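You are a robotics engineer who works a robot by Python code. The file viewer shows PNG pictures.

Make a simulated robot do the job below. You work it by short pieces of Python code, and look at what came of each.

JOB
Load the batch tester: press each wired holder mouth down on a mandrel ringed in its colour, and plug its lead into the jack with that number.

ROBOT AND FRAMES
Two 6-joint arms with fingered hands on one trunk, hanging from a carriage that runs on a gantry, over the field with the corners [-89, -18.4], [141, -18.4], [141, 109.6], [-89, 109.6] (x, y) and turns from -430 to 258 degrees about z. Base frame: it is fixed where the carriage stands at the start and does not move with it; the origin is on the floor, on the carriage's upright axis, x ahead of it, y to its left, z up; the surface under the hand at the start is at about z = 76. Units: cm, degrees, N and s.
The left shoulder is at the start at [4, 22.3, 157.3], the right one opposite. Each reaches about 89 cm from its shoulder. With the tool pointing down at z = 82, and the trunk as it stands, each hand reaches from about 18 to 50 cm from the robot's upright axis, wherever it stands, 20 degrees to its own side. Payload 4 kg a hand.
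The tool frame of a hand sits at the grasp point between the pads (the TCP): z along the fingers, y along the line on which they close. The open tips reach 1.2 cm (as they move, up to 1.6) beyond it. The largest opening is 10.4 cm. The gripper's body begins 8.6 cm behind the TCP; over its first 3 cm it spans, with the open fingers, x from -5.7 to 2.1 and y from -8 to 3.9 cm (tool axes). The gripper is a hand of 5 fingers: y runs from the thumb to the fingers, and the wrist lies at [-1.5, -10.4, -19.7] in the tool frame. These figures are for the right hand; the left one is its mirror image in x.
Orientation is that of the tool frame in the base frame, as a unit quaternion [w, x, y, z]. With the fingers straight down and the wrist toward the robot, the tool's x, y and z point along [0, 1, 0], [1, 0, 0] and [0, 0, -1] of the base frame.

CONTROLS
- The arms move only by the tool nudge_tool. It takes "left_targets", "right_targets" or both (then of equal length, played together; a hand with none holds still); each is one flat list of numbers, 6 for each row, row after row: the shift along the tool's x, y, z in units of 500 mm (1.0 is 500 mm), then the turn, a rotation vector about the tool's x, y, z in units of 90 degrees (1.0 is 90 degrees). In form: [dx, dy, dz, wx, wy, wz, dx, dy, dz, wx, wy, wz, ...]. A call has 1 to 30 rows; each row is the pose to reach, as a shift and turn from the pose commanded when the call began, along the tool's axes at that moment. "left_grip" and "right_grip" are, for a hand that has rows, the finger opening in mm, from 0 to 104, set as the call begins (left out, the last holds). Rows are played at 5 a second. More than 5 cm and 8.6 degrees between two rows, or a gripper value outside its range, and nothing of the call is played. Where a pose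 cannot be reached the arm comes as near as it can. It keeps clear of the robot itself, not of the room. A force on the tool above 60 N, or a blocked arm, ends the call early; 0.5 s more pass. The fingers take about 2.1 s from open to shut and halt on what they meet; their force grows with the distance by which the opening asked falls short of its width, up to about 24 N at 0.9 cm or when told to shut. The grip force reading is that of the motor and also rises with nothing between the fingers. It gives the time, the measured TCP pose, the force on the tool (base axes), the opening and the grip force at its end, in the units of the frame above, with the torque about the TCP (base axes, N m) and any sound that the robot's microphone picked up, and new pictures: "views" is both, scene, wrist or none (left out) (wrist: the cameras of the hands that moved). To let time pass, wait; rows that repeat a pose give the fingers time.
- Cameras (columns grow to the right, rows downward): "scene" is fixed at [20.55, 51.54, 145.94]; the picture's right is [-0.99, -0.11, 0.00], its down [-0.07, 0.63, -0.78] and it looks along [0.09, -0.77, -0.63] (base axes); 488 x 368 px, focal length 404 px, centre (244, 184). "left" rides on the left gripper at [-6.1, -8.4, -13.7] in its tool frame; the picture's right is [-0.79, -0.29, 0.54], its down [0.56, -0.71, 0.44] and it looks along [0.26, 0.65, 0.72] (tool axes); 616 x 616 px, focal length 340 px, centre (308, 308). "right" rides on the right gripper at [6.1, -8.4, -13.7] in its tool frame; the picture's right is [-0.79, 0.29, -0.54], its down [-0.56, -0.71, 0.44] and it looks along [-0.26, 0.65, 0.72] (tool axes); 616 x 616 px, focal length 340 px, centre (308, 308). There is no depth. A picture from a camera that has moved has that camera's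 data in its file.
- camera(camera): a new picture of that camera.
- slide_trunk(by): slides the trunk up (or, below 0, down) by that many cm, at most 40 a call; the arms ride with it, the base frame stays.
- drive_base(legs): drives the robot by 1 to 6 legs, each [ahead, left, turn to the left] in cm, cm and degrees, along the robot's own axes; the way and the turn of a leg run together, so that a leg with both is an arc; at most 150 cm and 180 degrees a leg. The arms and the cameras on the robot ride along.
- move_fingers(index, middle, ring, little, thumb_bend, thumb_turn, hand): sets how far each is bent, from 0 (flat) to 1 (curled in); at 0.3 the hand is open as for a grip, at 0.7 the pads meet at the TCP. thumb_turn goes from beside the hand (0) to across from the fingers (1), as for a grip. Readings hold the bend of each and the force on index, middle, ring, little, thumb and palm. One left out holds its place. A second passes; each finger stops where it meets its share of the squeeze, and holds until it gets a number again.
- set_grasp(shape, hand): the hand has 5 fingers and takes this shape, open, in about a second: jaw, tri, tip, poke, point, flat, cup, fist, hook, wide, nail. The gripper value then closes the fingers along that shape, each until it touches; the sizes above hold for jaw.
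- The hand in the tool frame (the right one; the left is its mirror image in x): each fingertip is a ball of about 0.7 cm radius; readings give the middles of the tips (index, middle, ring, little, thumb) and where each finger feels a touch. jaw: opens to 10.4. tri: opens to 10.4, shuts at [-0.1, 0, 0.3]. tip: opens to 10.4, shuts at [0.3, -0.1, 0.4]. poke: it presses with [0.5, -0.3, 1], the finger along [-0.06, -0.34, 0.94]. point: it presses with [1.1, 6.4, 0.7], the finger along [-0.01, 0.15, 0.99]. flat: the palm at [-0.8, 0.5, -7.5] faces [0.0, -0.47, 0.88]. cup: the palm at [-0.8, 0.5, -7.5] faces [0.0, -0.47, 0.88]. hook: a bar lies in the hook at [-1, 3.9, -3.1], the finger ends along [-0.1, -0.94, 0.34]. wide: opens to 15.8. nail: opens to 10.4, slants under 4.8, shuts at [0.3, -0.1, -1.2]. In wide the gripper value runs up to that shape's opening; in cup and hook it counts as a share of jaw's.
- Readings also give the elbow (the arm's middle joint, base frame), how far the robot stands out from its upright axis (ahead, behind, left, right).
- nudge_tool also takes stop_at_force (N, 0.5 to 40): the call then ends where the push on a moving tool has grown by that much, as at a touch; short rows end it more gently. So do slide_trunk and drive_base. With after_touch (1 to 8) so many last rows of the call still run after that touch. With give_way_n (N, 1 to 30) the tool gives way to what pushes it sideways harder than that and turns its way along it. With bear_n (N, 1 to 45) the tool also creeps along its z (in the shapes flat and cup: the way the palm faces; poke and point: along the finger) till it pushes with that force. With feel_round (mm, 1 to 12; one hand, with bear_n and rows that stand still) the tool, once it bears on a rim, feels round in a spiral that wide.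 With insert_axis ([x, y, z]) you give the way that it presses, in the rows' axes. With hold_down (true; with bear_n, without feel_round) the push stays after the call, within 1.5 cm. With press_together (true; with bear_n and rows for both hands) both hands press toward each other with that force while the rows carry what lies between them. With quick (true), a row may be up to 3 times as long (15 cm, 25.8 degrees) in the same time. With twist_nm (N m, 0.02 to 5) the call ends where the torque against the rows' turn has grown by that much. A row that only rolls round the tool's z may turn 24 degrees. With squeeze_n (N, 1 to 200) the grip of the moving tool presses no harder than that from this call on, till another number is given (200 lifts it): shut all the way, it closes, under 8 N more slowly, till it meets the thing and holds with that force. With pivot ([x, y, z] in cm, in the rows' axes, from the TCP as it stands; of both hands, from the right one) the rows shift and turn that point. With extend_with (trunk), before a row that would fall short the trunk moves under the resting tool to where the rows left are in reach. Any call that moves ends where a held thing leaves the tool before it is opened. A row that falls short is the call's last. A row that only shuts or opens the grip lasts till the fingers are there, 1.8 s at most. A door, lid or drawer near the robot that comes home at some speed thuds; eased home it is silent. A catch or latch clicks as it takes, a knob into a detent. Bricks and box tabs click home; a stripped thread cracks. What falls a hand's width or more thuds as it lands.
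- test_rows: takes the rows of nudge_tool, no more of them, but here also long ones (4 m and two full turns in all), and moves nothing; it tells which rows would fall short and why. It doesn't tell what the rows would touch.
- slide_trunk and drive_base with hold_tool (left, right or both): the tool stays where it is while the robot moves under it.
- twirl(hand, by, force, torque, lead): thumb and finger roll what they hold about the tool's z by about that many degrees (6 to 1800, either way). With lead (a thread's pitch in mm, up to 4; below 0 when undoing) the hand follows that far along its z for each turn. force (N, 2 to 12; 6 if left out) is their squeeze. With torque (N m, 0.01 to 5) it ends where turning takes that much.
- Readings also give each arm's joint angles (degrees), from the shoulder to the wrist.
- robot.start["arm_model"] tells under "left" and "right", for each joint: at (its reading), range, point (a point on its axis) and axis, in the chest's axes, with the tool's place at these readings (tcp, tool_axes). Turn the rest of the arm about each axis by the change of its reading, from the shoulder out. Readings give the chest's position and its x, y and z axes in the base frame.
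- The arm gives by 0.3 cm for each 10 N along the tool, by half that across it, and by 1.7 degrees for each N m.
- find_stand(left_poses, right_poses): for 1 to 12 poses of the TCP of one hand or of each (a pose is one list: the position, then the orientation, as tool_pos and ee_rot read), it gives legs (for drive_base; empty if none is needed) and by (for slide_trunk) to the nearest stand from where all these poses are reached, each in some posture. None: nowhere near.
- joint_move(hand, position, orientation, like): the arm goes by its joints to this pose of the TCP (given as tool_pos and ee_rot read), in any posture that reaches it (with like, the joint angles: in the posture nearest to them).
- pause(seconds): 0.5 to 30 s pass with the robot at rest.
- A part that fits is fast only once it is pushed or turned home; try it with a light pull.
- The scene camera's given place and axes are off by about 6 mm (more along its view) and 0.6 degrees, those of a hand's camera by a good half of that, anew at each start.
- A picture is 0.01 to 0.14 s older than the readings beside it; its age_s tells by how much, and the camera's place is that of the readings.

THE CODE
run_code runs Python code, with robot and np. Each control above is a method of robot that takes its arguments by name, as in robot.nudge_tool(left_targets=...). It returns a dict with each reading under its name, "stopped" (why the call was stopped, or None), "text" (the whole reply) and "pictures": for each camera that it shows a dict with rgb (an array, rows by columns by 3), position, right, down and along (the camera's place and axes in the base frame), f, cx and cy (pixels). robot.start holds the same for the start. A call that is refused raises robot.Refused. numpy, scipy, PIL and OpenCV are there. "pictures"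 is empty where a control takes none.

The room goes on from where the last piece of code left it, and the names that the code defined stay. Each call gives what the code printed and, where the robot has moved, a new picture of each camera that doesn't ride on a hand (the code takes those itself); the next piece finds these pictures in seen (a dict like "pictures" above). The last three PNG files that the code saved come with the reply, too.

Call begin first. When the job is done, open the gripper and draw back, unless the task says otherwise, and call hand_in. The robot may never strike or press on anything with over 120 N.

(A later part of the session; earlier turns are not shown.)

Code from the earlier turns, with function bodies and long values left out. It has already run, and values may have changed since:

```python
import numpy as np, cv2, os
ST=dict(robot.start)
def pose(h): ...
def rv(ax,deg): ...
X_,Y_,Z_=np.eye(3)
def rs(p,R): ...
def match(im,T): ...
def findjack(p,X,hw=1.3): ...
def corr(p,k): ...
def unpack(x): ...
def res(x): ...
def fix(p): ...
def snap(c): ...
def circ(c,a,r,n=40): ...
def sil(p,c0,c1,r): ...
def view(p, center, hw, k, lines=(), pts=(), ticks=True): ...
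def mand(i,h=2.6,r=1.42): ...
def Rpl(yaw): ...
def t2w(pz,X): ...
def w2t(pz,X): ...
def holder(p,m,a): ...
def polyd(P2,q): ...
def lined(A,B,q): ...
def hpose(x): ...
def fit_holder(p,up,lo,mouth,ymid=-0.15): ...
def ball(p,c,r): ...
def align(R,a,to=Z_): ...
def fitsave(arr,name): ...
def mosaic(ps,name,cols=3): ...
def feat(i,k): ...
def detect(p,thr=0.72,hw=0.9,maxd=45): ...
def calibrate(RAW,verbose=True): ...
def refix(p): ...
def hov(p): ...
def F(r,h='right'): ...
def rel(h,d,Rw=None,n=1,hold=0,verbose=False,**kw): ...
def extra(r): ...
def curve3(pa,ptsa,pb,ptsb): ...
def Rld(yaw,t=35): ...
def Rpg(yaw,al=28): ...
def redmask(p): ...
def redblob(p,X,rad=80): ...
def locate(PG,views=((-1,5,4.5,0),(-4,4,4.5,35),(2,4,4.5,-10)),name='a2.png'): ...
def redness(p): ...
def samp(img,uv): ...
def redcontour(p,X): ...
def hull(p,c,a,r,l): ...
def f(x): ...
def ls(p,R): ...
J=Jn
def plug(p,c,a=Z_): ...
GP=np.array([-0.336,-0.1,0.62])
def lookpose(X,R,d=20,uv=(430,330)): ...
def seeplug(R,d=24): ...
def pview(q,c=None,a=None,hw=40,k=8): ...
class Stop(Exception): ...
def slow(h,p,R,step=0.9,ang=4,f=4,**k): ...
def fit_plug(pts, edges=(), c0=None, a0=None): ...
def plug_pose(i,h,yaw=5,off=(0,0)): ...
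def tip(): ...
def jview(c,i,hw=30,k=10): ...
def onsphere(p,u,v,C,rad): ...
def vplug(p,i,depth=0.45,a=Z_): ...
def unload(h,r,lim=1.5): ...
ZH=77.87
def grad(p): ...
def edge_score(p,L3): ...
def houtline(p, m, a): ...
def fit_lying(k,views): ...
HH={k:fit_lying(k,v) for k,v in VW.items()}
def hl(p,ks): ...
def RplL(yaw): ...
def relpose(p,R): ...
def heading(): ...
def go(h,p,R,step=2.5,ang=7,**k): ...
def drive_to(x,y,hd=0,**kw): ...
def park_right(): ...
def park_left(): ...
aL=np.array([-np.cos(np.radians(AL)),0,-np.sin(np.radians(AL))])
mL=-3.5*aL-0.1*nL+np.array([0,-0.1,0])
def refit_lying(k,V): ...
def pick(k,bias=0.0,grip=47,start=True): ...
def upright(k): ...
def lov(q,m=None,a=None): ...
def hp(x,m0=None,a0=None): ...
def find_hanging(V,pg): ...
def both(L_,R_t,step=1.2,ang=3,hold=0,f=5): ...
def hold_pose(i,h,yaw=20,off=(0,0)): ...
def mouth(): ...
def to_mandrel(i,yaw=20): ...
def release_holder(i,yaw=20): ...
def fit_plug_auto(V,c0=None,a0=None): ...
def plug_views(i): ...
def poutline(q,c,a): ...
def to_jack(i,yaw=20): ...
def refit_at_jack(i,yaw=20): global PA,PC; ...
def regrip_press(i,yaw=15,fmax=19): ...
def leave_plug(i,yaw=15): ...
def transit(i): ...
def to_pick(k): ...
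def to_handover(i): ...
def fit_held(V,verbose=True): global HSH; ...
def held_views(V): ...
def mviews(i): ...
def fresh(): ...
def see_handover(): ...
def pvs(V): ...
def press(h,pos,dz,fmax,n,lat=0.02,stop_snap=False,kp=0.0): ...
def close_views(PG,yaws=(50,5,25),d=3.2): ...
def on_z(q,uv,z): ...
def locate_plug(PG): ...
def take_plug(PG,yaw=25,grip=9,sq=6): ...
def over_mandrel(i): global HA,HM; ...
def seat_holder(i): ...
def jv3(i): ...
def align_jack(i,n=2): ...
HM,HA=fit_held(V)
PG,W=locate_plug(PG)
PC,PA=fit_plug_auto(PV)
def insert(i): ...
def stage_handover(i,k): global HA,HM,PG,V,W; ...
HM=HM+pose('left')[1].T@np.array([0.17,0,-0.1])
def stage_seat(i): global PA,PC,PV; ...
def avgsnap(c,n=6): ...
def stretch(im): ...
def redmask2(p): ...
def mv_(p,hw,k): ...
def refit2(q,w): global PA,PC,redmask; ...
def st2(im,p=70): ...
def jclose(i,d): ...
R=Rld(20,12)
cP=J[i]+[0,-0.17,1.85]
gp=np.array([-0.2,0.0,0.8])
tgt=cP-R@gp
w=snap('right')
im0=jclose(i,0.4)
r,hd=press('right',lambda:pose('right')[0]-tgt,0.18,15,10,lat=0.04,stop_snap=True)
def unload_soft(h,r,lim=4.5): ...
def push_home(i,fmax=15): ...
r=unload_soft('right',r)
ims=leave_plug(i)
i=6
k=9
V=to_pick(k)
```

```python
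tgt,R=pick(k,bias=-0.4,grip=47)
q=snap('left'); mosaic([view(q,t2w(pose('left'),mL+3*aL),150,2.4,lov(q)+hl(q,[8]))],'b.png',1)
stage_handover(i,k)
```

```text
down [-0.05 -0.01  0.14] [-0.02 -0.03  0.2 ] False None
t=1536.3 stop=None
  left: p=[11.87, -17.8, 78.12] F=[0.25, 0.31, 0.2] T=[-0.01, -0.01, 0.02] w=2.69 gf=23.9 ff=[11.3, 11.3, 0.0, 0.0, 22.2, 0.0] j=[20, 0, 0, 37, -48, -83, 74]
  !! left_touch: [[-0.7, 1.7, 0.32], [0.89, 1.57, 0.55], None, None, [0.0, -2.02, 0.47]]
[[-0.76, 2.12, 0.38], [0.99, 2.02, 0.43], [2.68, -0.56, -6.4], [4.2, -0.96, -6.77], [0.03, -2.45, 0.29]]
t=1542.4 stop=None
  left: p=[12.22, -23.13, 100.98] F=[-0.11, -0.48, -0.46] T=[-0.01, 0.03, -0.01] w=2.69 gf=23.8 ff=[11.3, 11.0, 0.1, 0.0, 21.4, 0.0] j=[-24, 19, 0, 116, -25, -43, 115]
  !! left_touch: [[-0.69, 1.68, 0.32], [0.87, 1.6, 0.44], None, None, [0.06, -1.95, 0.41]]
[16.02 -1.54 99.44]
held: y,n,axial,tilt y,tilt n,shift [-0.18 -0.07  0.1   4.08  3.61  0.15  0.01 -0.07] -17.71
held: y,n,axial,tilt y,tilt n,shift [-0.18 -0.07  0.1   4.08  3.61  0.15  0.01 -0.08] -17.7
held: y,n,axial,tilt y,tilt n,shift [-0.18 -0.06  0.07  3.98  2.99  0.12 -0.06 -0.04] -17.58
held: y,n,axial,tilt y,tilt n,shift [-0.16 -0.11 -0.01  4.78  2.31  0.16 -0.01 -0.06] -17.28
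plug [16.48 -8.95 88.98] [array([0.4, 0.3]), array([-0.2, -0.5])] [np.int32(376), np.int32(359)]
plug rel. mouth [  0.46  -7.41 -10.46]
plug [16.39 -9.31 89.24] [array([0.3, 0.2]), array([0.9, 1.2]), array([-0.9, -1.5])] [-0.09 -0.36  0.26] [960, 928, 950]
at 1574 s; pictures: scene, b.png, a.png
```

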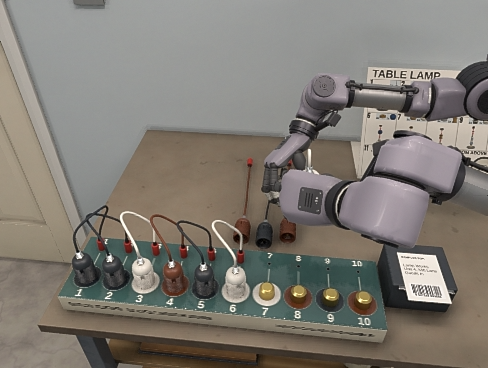

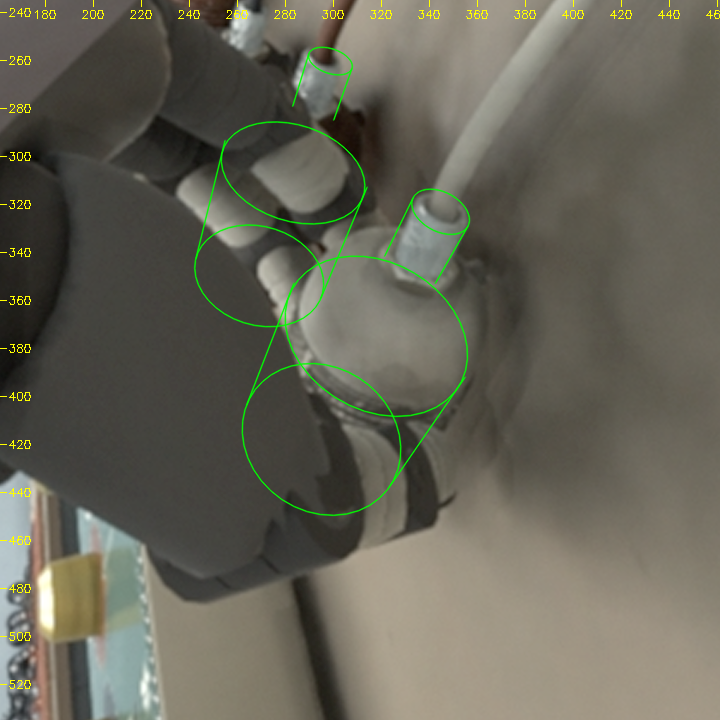

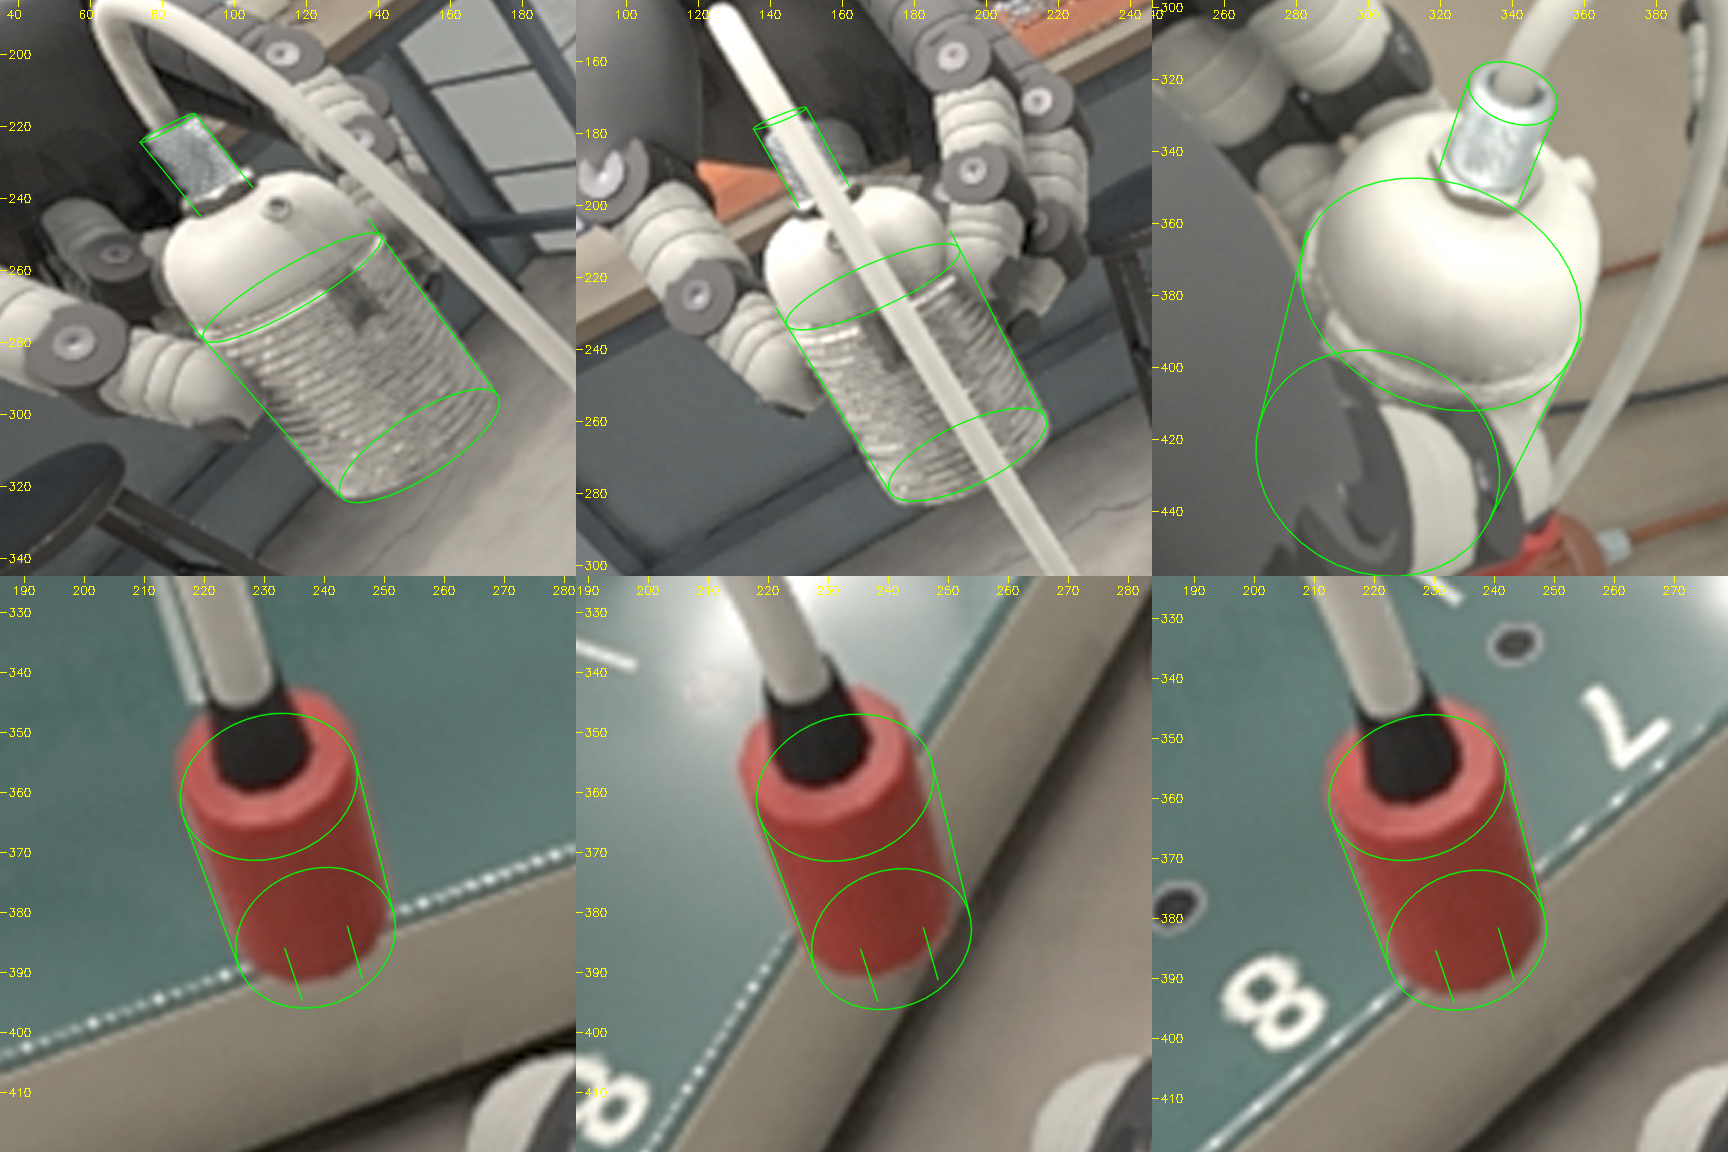

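```python
def take_plug(PG,yaw=25,grip=9,sq=6,up=0.25,bk=0.08):
    R=Rld(yaw,35); back=rv(Z_,yaw)@np.array([0,-1,0.]); P=[]
    go('right',PG-R@GP+2.5*back,R,step=1,hold=2); fresh()
    p0=snap('right'); b=redblob(p0,PG,60); X=on_z(p0,b[0],PG[2]); print('pre-grip correction',X-PG,int(b[1]))
    if np.linalg.norm(X-PG)>0.7: raise Stop('plug moved')
    PG=X; tgt=PG-R@GP+[0,0,up]+bk*back
    slow('right',tgt,R,step=0.5,hold=3,f=3,verbose=False); fresh()
    p1=snap('right'); b=redblob(p1,PG,60); print('at grip: blob',b[0],int(b[1]))
    ims=[view(q,(285,370),60,5,plug(q,PG)) for q in (p0,p1)]
    if abs(b[0][0]-298.5)>4.5 or abs(b[0][1]-385)>7:
        mosaic(ims,'a.png',2); raise Stop('off centre')
    r=rel('right',(0,0,0),hold=4,right_grip=grip,squeeze_n=sq,verbose=True)
    if r['stopped'] or ST['right_finger forces'][4]<1: 
        mosaic(ims+[view(snap('right'),(285,370),60,5)],'a.png',3); raise Stop('no hold')
    r=rel('right',(0,0,0),hold=3,right_grip=5,squeeze_n=5,verbose=True)
    p2=snap('right'); return ims+[view(p2,(285,370),60,5,plug(p2,PG))]
ims=take_plug(PG); mosaic(ims,'b.png',3)
HM0,HA0=HM,HA
mosaic(over_mandrel(i),'a.png',3)
```

```text
pre-grip correction [-0.09  0.05  0.  ] 910
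at grip: blob [298.42 386.32] 672
t=1580.0 stop=None
  right: p=[16.47, -9.42, 90.28] F=[-0.04, -0.12, -0.06] T=[-0.01, 0.03, 0.02] w=1.08 gf=3.7 ff=[1.9, 1.3, 0.1, 0.0, 3.2, 0.0] j=[13, -8, 0, 81, 36, -72, -18]
  !! right_touch: [[0.4, 0.73, 0.25], [-0.79, 0.79, 0.56], None, None, [-0.06, -0.64, 0.2]]
t=1581.1 stop=None
  right: p=[16.47, -9.42, 90.28] F=[0.14, 0.17, -0.02] T=[0.0, 0.01, 0.0] w=1.12 gf=4.8 ff=[2.2, 1.8, 0.1, 0.0, 4.1, 0.0] j=[13, -8, 0, 81, 36, -72, -18]
  !! right_touch: [[0.33, 0.73, 0.12], [-0.81, 0.78, 0.47], None, None, [-0.1, -0.62, 0.24]]
t=1593.7 stop=None
  left: p=[22.26, 5.74, 86.91] F=[-0.22, 0.31, -0.28] T=[-0.02, 0.03, 0.0] w=2.7 gf=17.1 ff=[7.8, 7.8, 0.0, 0.0, 15.2, 0.0] j=[4, -9, 0, 84, 28, -34, 16]
  !! left_touch: [[-0.69, 1.78, 0.27], [0.87, 1.6, 0.5], None, None, [-0.03, -1.87, 0.42]]
[-0.01  0.11  2.53]
held: y,n,axial,tilt y,tilt n,shift [ 0.07 -0.31  0.02  4.08  5.18  0.01 -0.07 -0.02] -10.45
held: y,n,axial,tilt y,tilt n,shift [ 0.07 -0.3   0.02  3.84  4.85  0.   -0.09  0.01] -10.39
held: y,n,axial,tilt y,tilt n,shift [ 0.07 -0.31  0.03  3.37  4.66 -0.   -0.1  -0.02] -10.29
held: y,n,axial,tilt y,tilt n,shift [-0.09 -0.07  0.    4.16  2.43  0.17 -0.12  0.  ] -9.55
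mouth [ 0.33 -0.12  2.44] axis [-0.01  0.03  1.  ] plug grip [1.7, 2.6, 0.0, 0.0, 3.9, 0.0]
at 1594 s; pictures: scene, b.png, a.png
```

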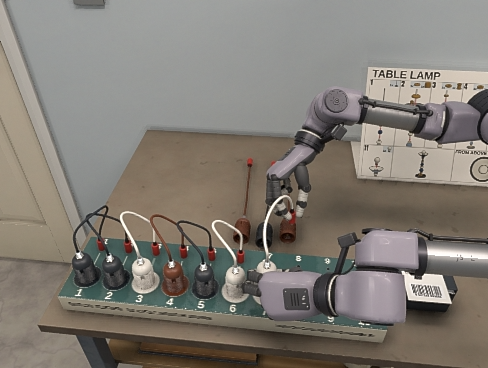

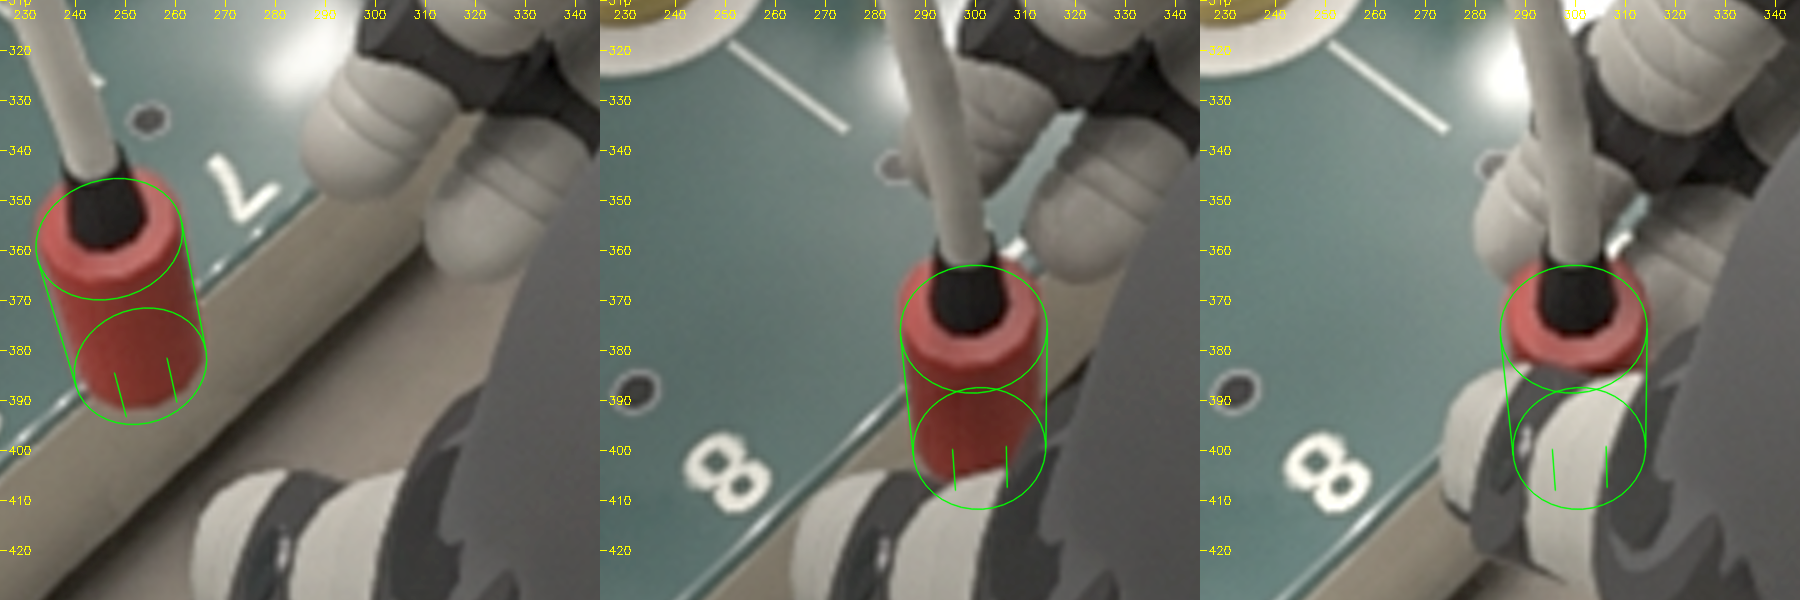

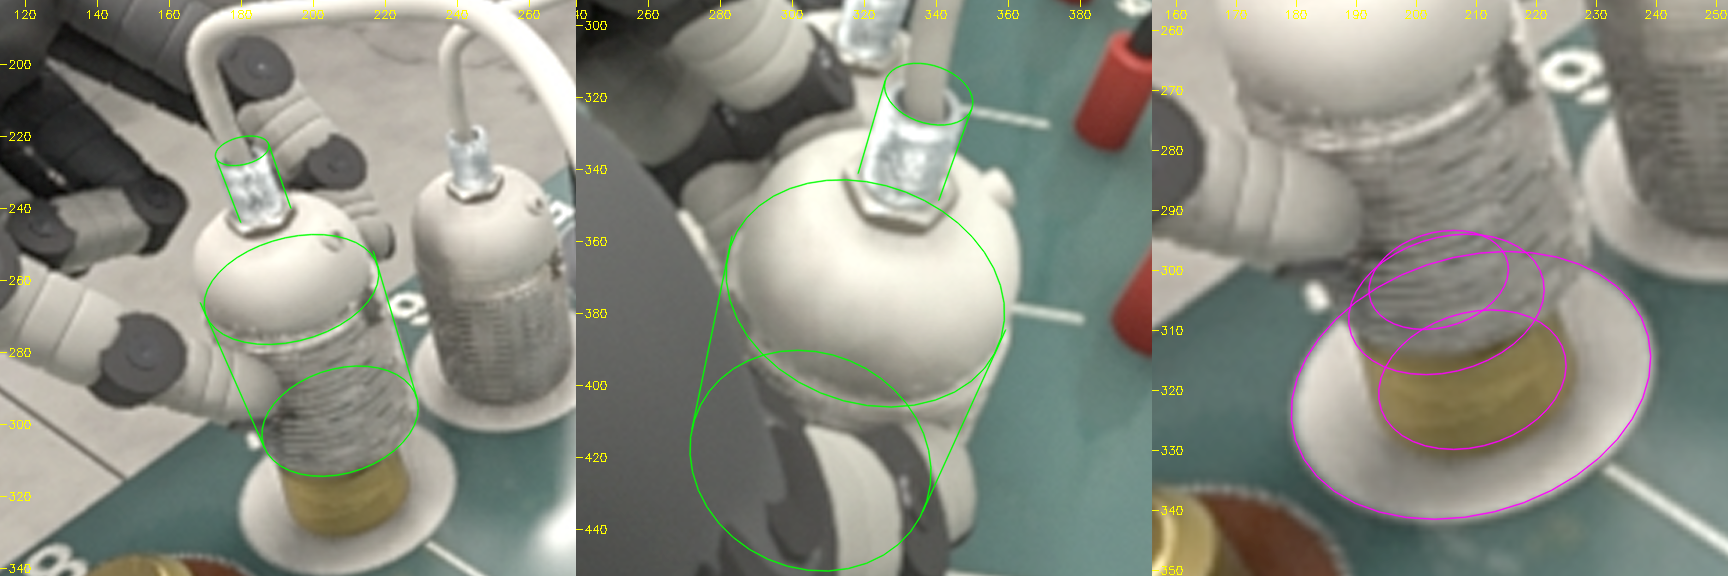

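```python
HM=0.75*HM+0.25*HM0
stage_seat(i)
```

```text
[0.05 0.   2.36]
0 [ 0.   -0.14  2.12] [-0.12  0.26 -0.37] [7.8, 7.9, 0.1, 0.0, 15.2] 2.7  
1 [-0.08  0.02  1.84] [ 0.11  0.31 -0.19] [7.7, 7.8, 0.0, 0.1, 15.2] 2.7  
2 [ 0.04 -0.11  1.46] [-0.38  0.83  0.04] [7.7, 9.2, 0.1, 0.1, 15.9] 2.68  
3 [ 0.07 -0.03  1.3 ] [-0.19  0.84  1.43] [7.9, 8.6, 0.1, 0.0, 15.8] 2.68  
4 [0.02 0.06 1.01] [-0.47  0.63  1.72] [8.1, 8.2, 0.0, 0.1, 15.9] 2.68  
5 [0.06 0.04 0.68] [-0.66  0.42  2.44] [9.0, 8.4, 0.0, 0.0, 17.4] 2.65  
0 [-0.09  0.11  0.53] [-0.26  0.    4.72] [11.6, 10.7, 0.0, 0.0, 21.9] 2.66  
1 [0.06 0.11 0.37] [-1.47  0.27  7.61] [11.3, 11.0, 0.0, 0.0, 22.8] 2.66  
2 [0.08 0.04 0.32] [-1.71 -0.14  8.82] [11.4, 10.6, 0.0, 0.0, 23.3] 2.66  
3 [ 0.02  0.   -0.02] [-0.47  0.09  6.97] [11.2, 12.1, 0.0, 0.1, 22.7] 2.66  [('heard', 'snap')]
0 [ 0.03 -0.03 -0.06] [-0.46 -1.07 10.26] [11.6, 12.0, 0.0, 0.0, 23.1] 2.66  
1 [0.15 0.05 0.02] [-2.55 -1.38 13.22] [11.1, 11.9, 0.0, 0.0, 24.6] 2.66  
unloaded [ 1.81  0.57 -2.02]
t=1638.5 stop=None
  right: p=[13.06, -3.78, 95.56] F=[0.14, -0.12, 0.2] T=[0.0, 0.01, 0.01] w=1.01 gf=5.0 ff=[1.8, 2.3, 0.1, 0.0, 3.9, 0.0] j=[21, -4, 0, 82, 46, -103, -36]
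  !! right_touch: [[0.3, 0.75, 0.24], [-0.67, 0.78, 0.38], None, None, [-0.06, -0.58, 0.16]]
plug c [-0.58  0.01  0.74] a [ 0.5   0.11 -0.86] alpha 59.7 ytilt 6.4 tip [-1.71 -0.24  2.67] shifts [-0.02 -0.01  0.07  0.03] -6.14
[1.8, 2.3, 0.1, 0.0, 3.9, 0.0] 1.01
at 1639 s; pictures: scene, a.png
```

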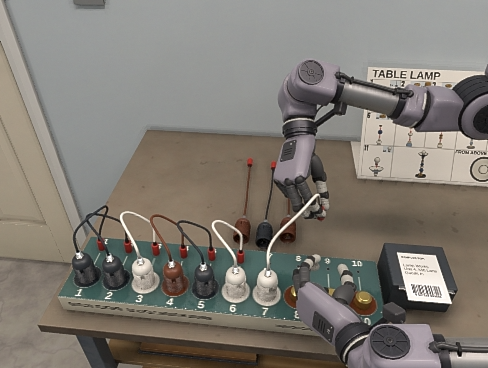

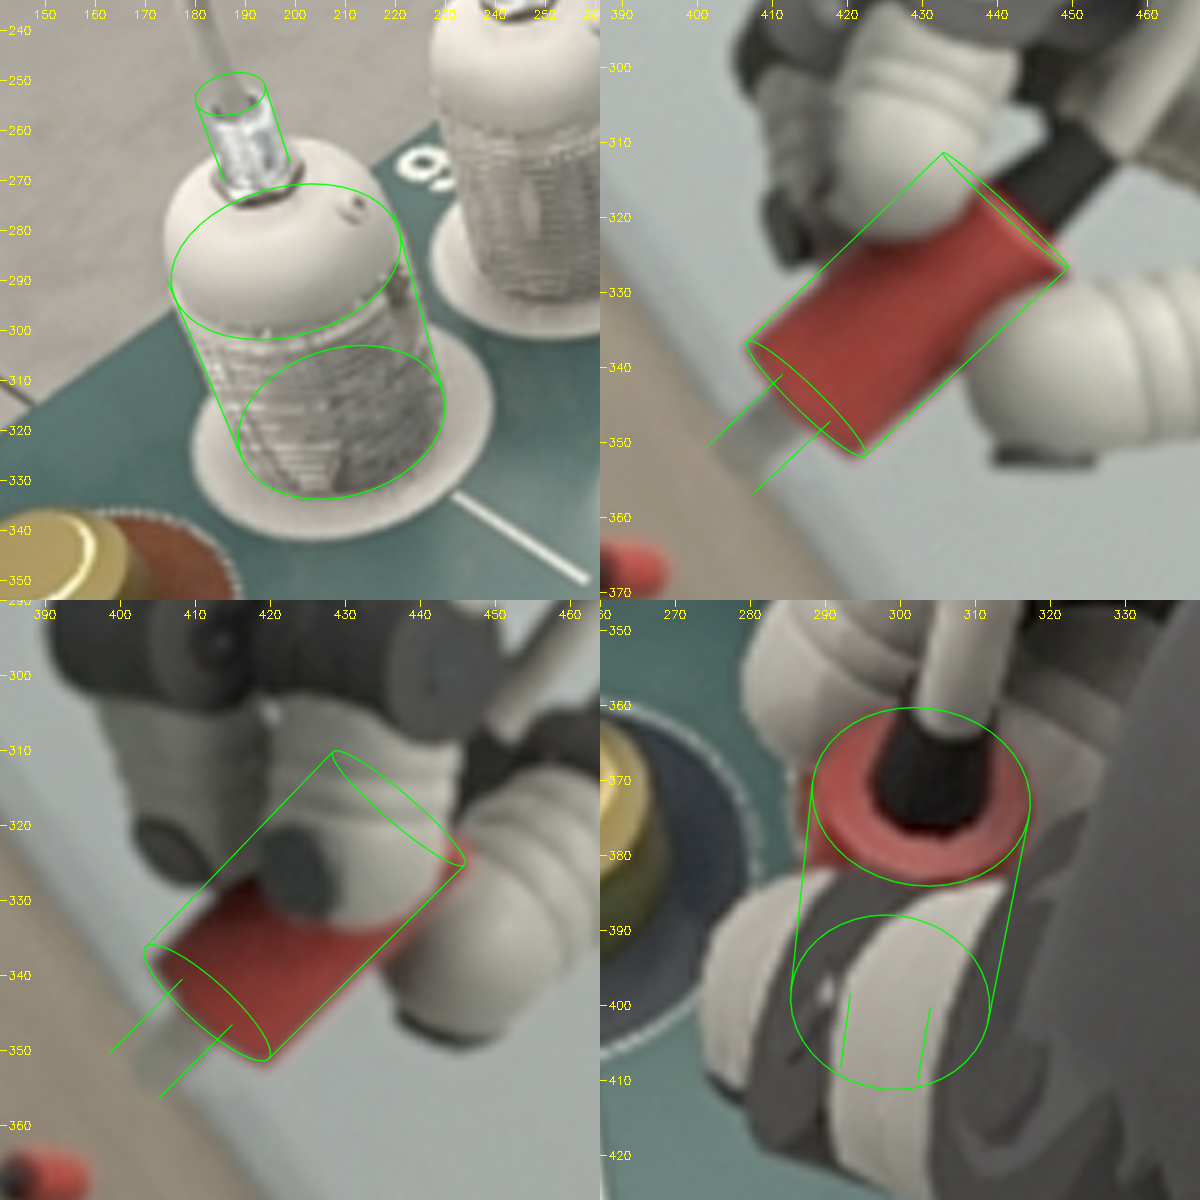

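```python
def refit_at_jack(i,yaw=20):
    q=avgsnap('left',4); q['rt']=pose('right'); w=avgsnap('right',3); w['rt']=w['tool']
    refit2(q,w); return q,w
to_jack(i); ok=align_jack(i,3); print(ok,ST['right_finger forces'])
mosaic(jv3(i),'a.png',3)
```

```text
t=1656.1 stop=None
  right: p=[21.91, -1.91, 84.63] F=[-0.01, 0.08, -0.56] T=[0.02, 0.0, -0.03] w=0.77 gf=5.5 ff=[1.9, 2.9, 0.0, 0.0, 4.3, 0.1] j=[9, 1, 0, 82, 45, -61, -23]
  !! right_touch: [[0.29, 0.58, 0.3], [-0.74, 0.71, 0.51], None, None, [-0.19, -0.61, 0.3]]
[0.05 0.04 0.5 ] [[0.55, 0.95, 0.39], [-0.95, 1.17, 0.41], [-2.7, -0.47, -6.44], [-4.26, -0.72, -6.92], [-0.01, -1.18, 0.3]]
plug c [-0.54  0.01  0.74] a [ 0.33  0.07 -0.94] alpha 70.8 ytilt 3.8 tip [-1.28 -0.14  2.86] shifts [0.   0.02 0.01 0.03] -3.28
tip [-0.02  0.51  0.56] axis [ 0.02 -0.19  0.98]
plug c [-0.44  0.2   0.93] a [ 0.27  0.12 -0.96] alpha 74.3 ytilt 6.9 tip [-1.04 -0.07  3.08] shifts [-0.04  0.04  0.01  0.03] -3.79
tip [-0.09  0.08  0.63] axis [ 0.07 -0.04  1.  ]
True [1.9, 3.2, 0.0, 0.0, 4.4, 0.0]
at 1661 s; pictures: scene, a.png
```

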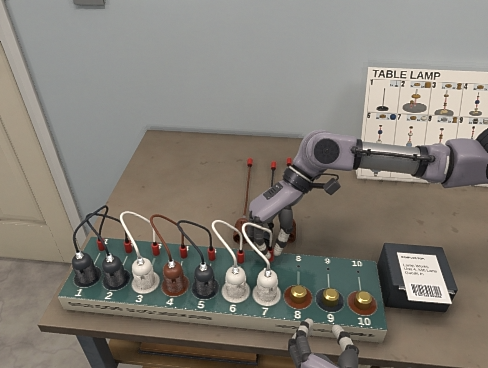

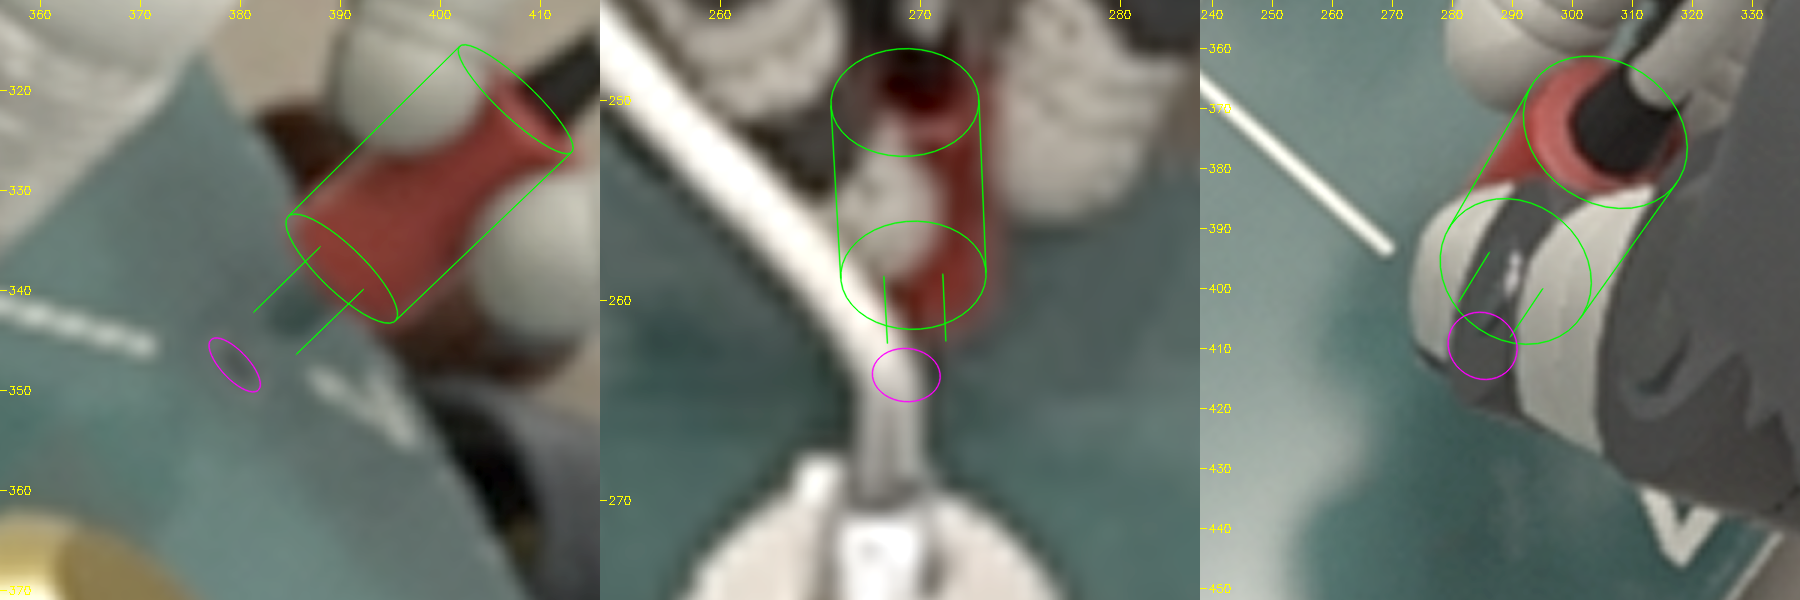

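```python
PC=PC+pose('right')[1].T@np.array([-0.07,0.08,0])
e=tip()-J[i]; r=rel('right',(-e[0],-e[1],0.4-e[2]),hold=2); print(tip()-J[i])
ims=insert(i); mosaic(jclose(i,0.35),'a.png',3)
```

```text
[0.06 0.23 0.48]
0 [-0.02 -0.05  0.29] [ 0.33 -0.32  0.05] [2.0, 3.1, 0.1, 0.0, 4.3] 0.77  
1 [0.05 0.   0.02] [ 0.25 -0.54 -0.41] [1.9, 3.2, 0.0, 0.0, 4.2] 0.77  
2 [0.01 0.09 0.01] [-0.25 -0.73  0.43] [2.0, 3.1, 0.0, 0.0, 4.4] 0.77  
3 [ 0.03 -0.05 -0.21] [ 0.2  -0.04  1.72] [2.2, 3.2, 0.0, 0.0, 4.5] 0.77  
Traceback (most recent call last):
  File "code156", line 3, in <module>
    ims=insert(i); mosaic(jclose(i,0.35),'a.png',3)
  File "code129", line 4, in insert
    if (tip()-J[i])[2]>-0.27: mosaic(ims,'a.png',3); raise Stop('pin stands high')
                                                     ^^^^^^^^^^^^^^^^^^^^^^^^^^^^^
Stop: pin stands high
at 1665 s; pictures: scene, a.png
```

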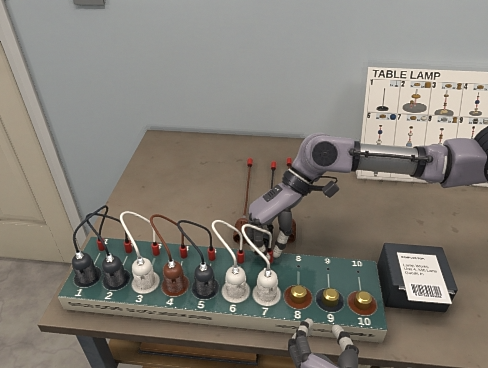

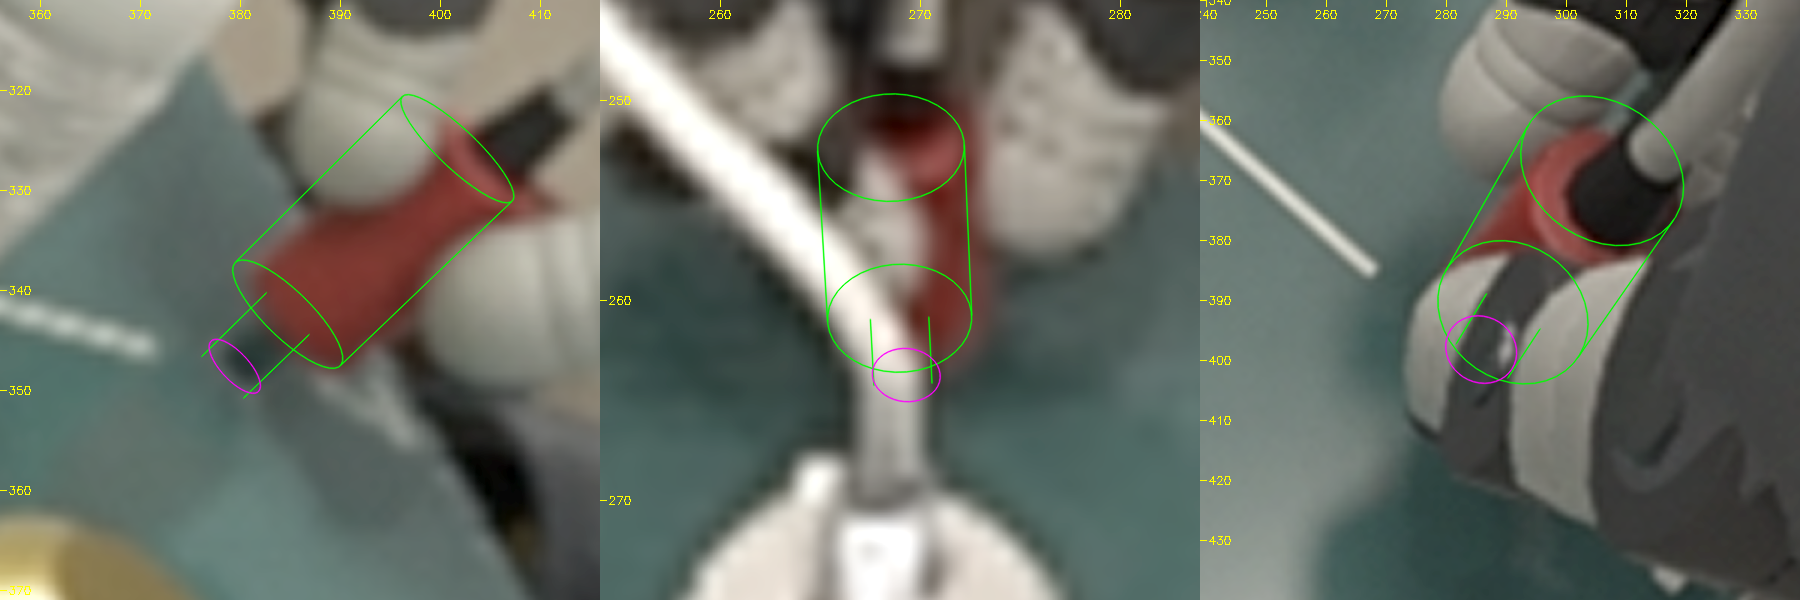

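```python
q=avgsnap('left',10); ims=jclose(i,0.2)
mosaic([st2(view(q,J[i]+[0,0,0.3],12,25,[(circ(J[i],Z_,0.25),(255,0,255))]),75),st2(view(q,J[i]+[0,0,0.3],12,25),75),ims[0],ims[1],ims[2]],'a.png',3)
```

```text
at 1665 s; pictures: a.png
```

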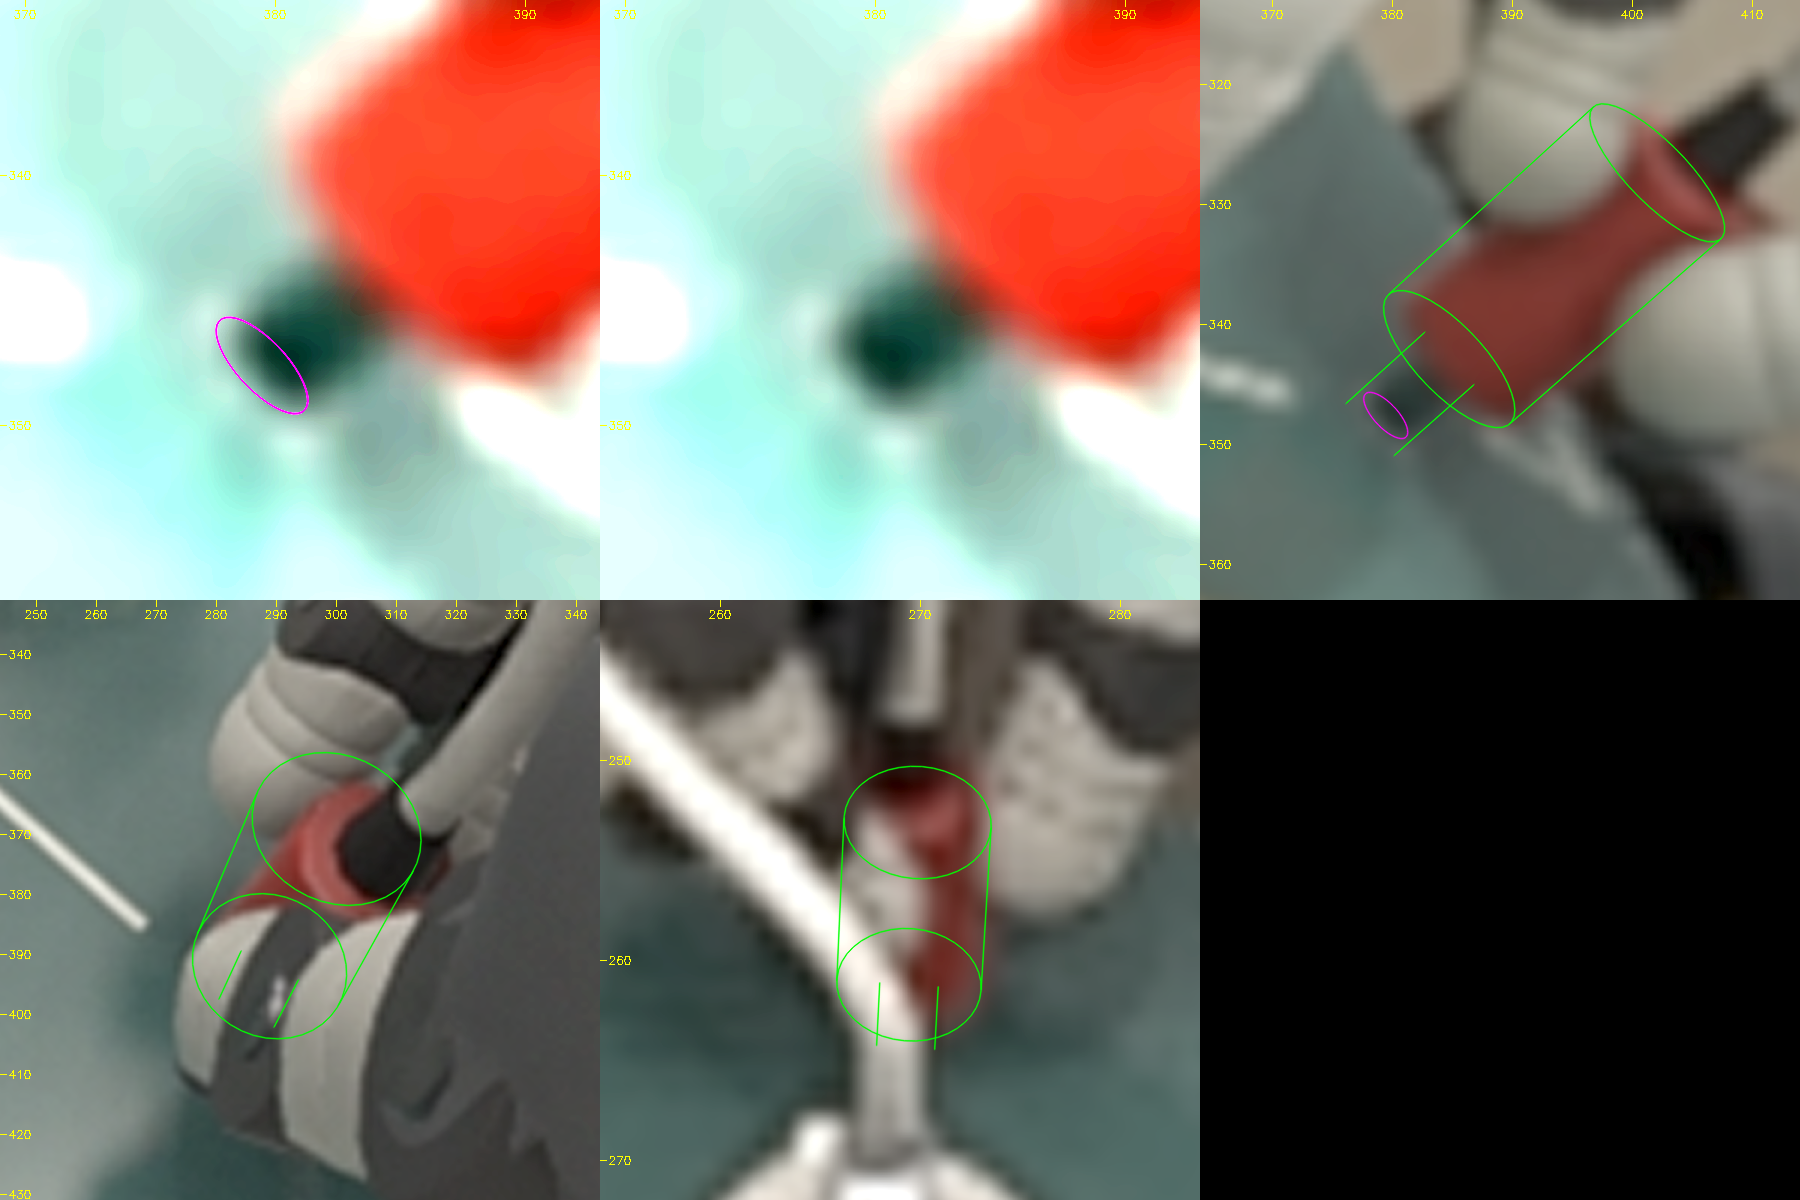

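```python
r=rel('right',(-0.04,0.24,-0.03),hold=3); print(tip()-J[i],F(r))
r,hd=press('right',lambda:tip()-J[i],0.12,2.5,4,lat=0)
mosaic(jclose(i,0.35),'a.png',3)
```

```text
[-0.08  0.14 -0.2 ] [ 0.05 -0.56  1.99]
0 [-0.08  0.07 -0.31] [-0.09 -0.95  3.54] [2.2, 3.4, 0.0, 0.1, 5.1] 0.78
at 1667 s; pictures: scene, a.png
```

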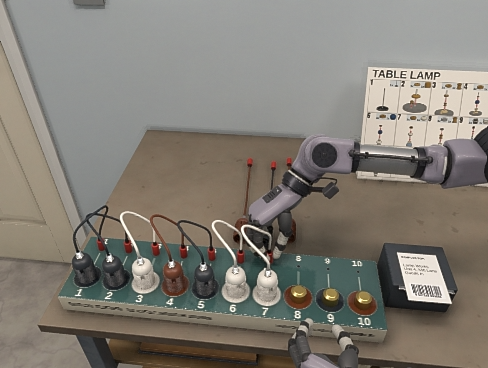

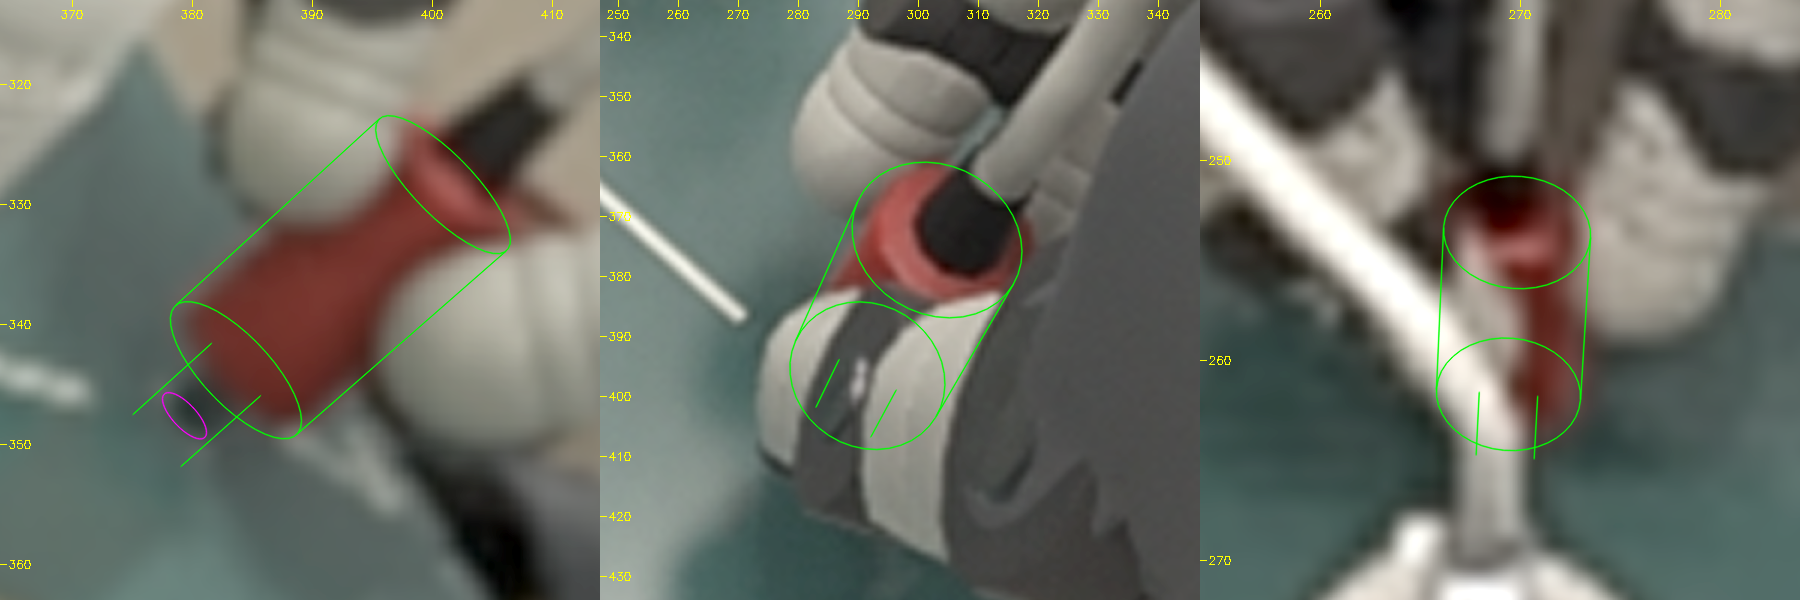

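```python
hd,ims=push_home(i); print(hd)
ims=ims[:1]+leave_plug(i) if hd else jclose(i,0.5)
mosaic(ims,'a.png',3)
```

```text
[-0.1   0.09 -0.36] [-0.4  -1.    2.16] [5.7, 9.0, 0.0, 0.0, 13.4, 0.0]
0 [-0.    0.17 -0.35] [-0.18 -1.04  4.14] [6.0, 8.9, 0.1, 0.0, 14.0] 0.78  
1 [-0.02  0.3  -0.39] [-0.25 -0.65  5.21] [6.2, 9.1, 0.0, 0.0, 14.1] 0.78  
2 [ 0.07  0.06 -0.6 ] [-0.85 -0.36  7.85] [6.7, 8.7, 0.1, 0.0, 14.4] 0.78  
3 [ 0.12  0.06 -0.65] [-1.83  0.05 10.76] [7.3, 8.4, 0.1, 0.0, 15.3] 0.79  
4 [ 0.02  0.08 -0.63] [-1.37  0.38 12.38] [7.5, 9.1, 0.0, 0.0, 15.2] 0.79  
5 [ 0.12  0.17 -0.84] [-1.25  0.05 14.73] [7.9, 9.8, 0.0, 0.0, 15.7] 0.83  
6 [ 0.13  0.22 -0.75] [-1.64  0.06 15.33] [7.9, 10.1, 0.0, 0.1, 16.0] 0.84  
unloaded [1.85 0.16 3.53]
[]
at 1677 s; pictures: scene, a.png
```

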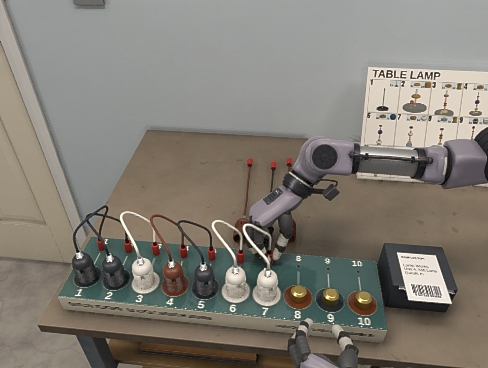

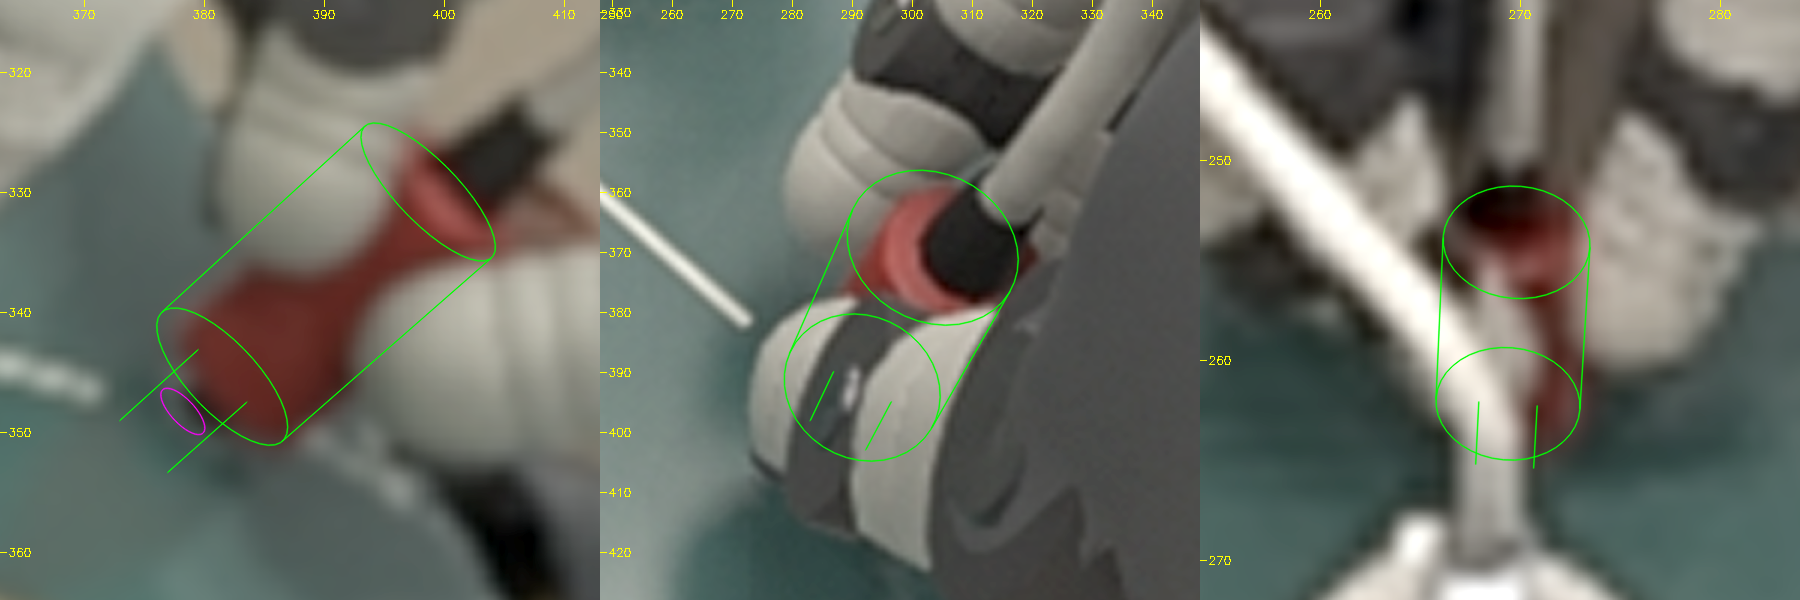

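```python
r=rel('right',(-0.08,0.17,-0.1),hold=3); print(tip()-J[i],F(r))
r,hd=press('right',lambda:tip()-J[i],0.18,18.5,10,lat=0.04,stop_snap=True)
if hd: r,_=press('right',lambda:tip()-J[i],0.15,11.5,3,lat=0.04)
ims=jclose(i,1.0); r=unload_soft('right',r)
if hd: ims=ims[:1]+leave_plug(i)
mosaic(ims,'a.png',3)
```

```text
[-0.15  0.2  -0.75] [ 2.09 -1.23  6.45]
0 [-0.11  0.23 -0.79] [ 1.07 -1.16  9.56] [7.1, 11.9, 0.0, 0.0, 14.1] 0.78  
1 [ 0.03  0.13 -1.09] [ 1.38 -0.74  8.19] [6.9, 11.5, 0.0, 0.1, 14.3] 0.8  
2 [-0.09  0.05 -1.13] [-0.15 -0.1   8.63] [7.0, 11.0, 0.1, 0.0, 14.6] 0.8  [('heard', 'snap')]
0 [-0.06  0.09 -1.18] [-1.51 -0.47 11.93] [7.4, 10.4, 0.0, 0.0, 15.5] 0.8  
unloaded [ 1.9  -0.88  3.59]
at 1691 s; pictures: scene, a.png
```

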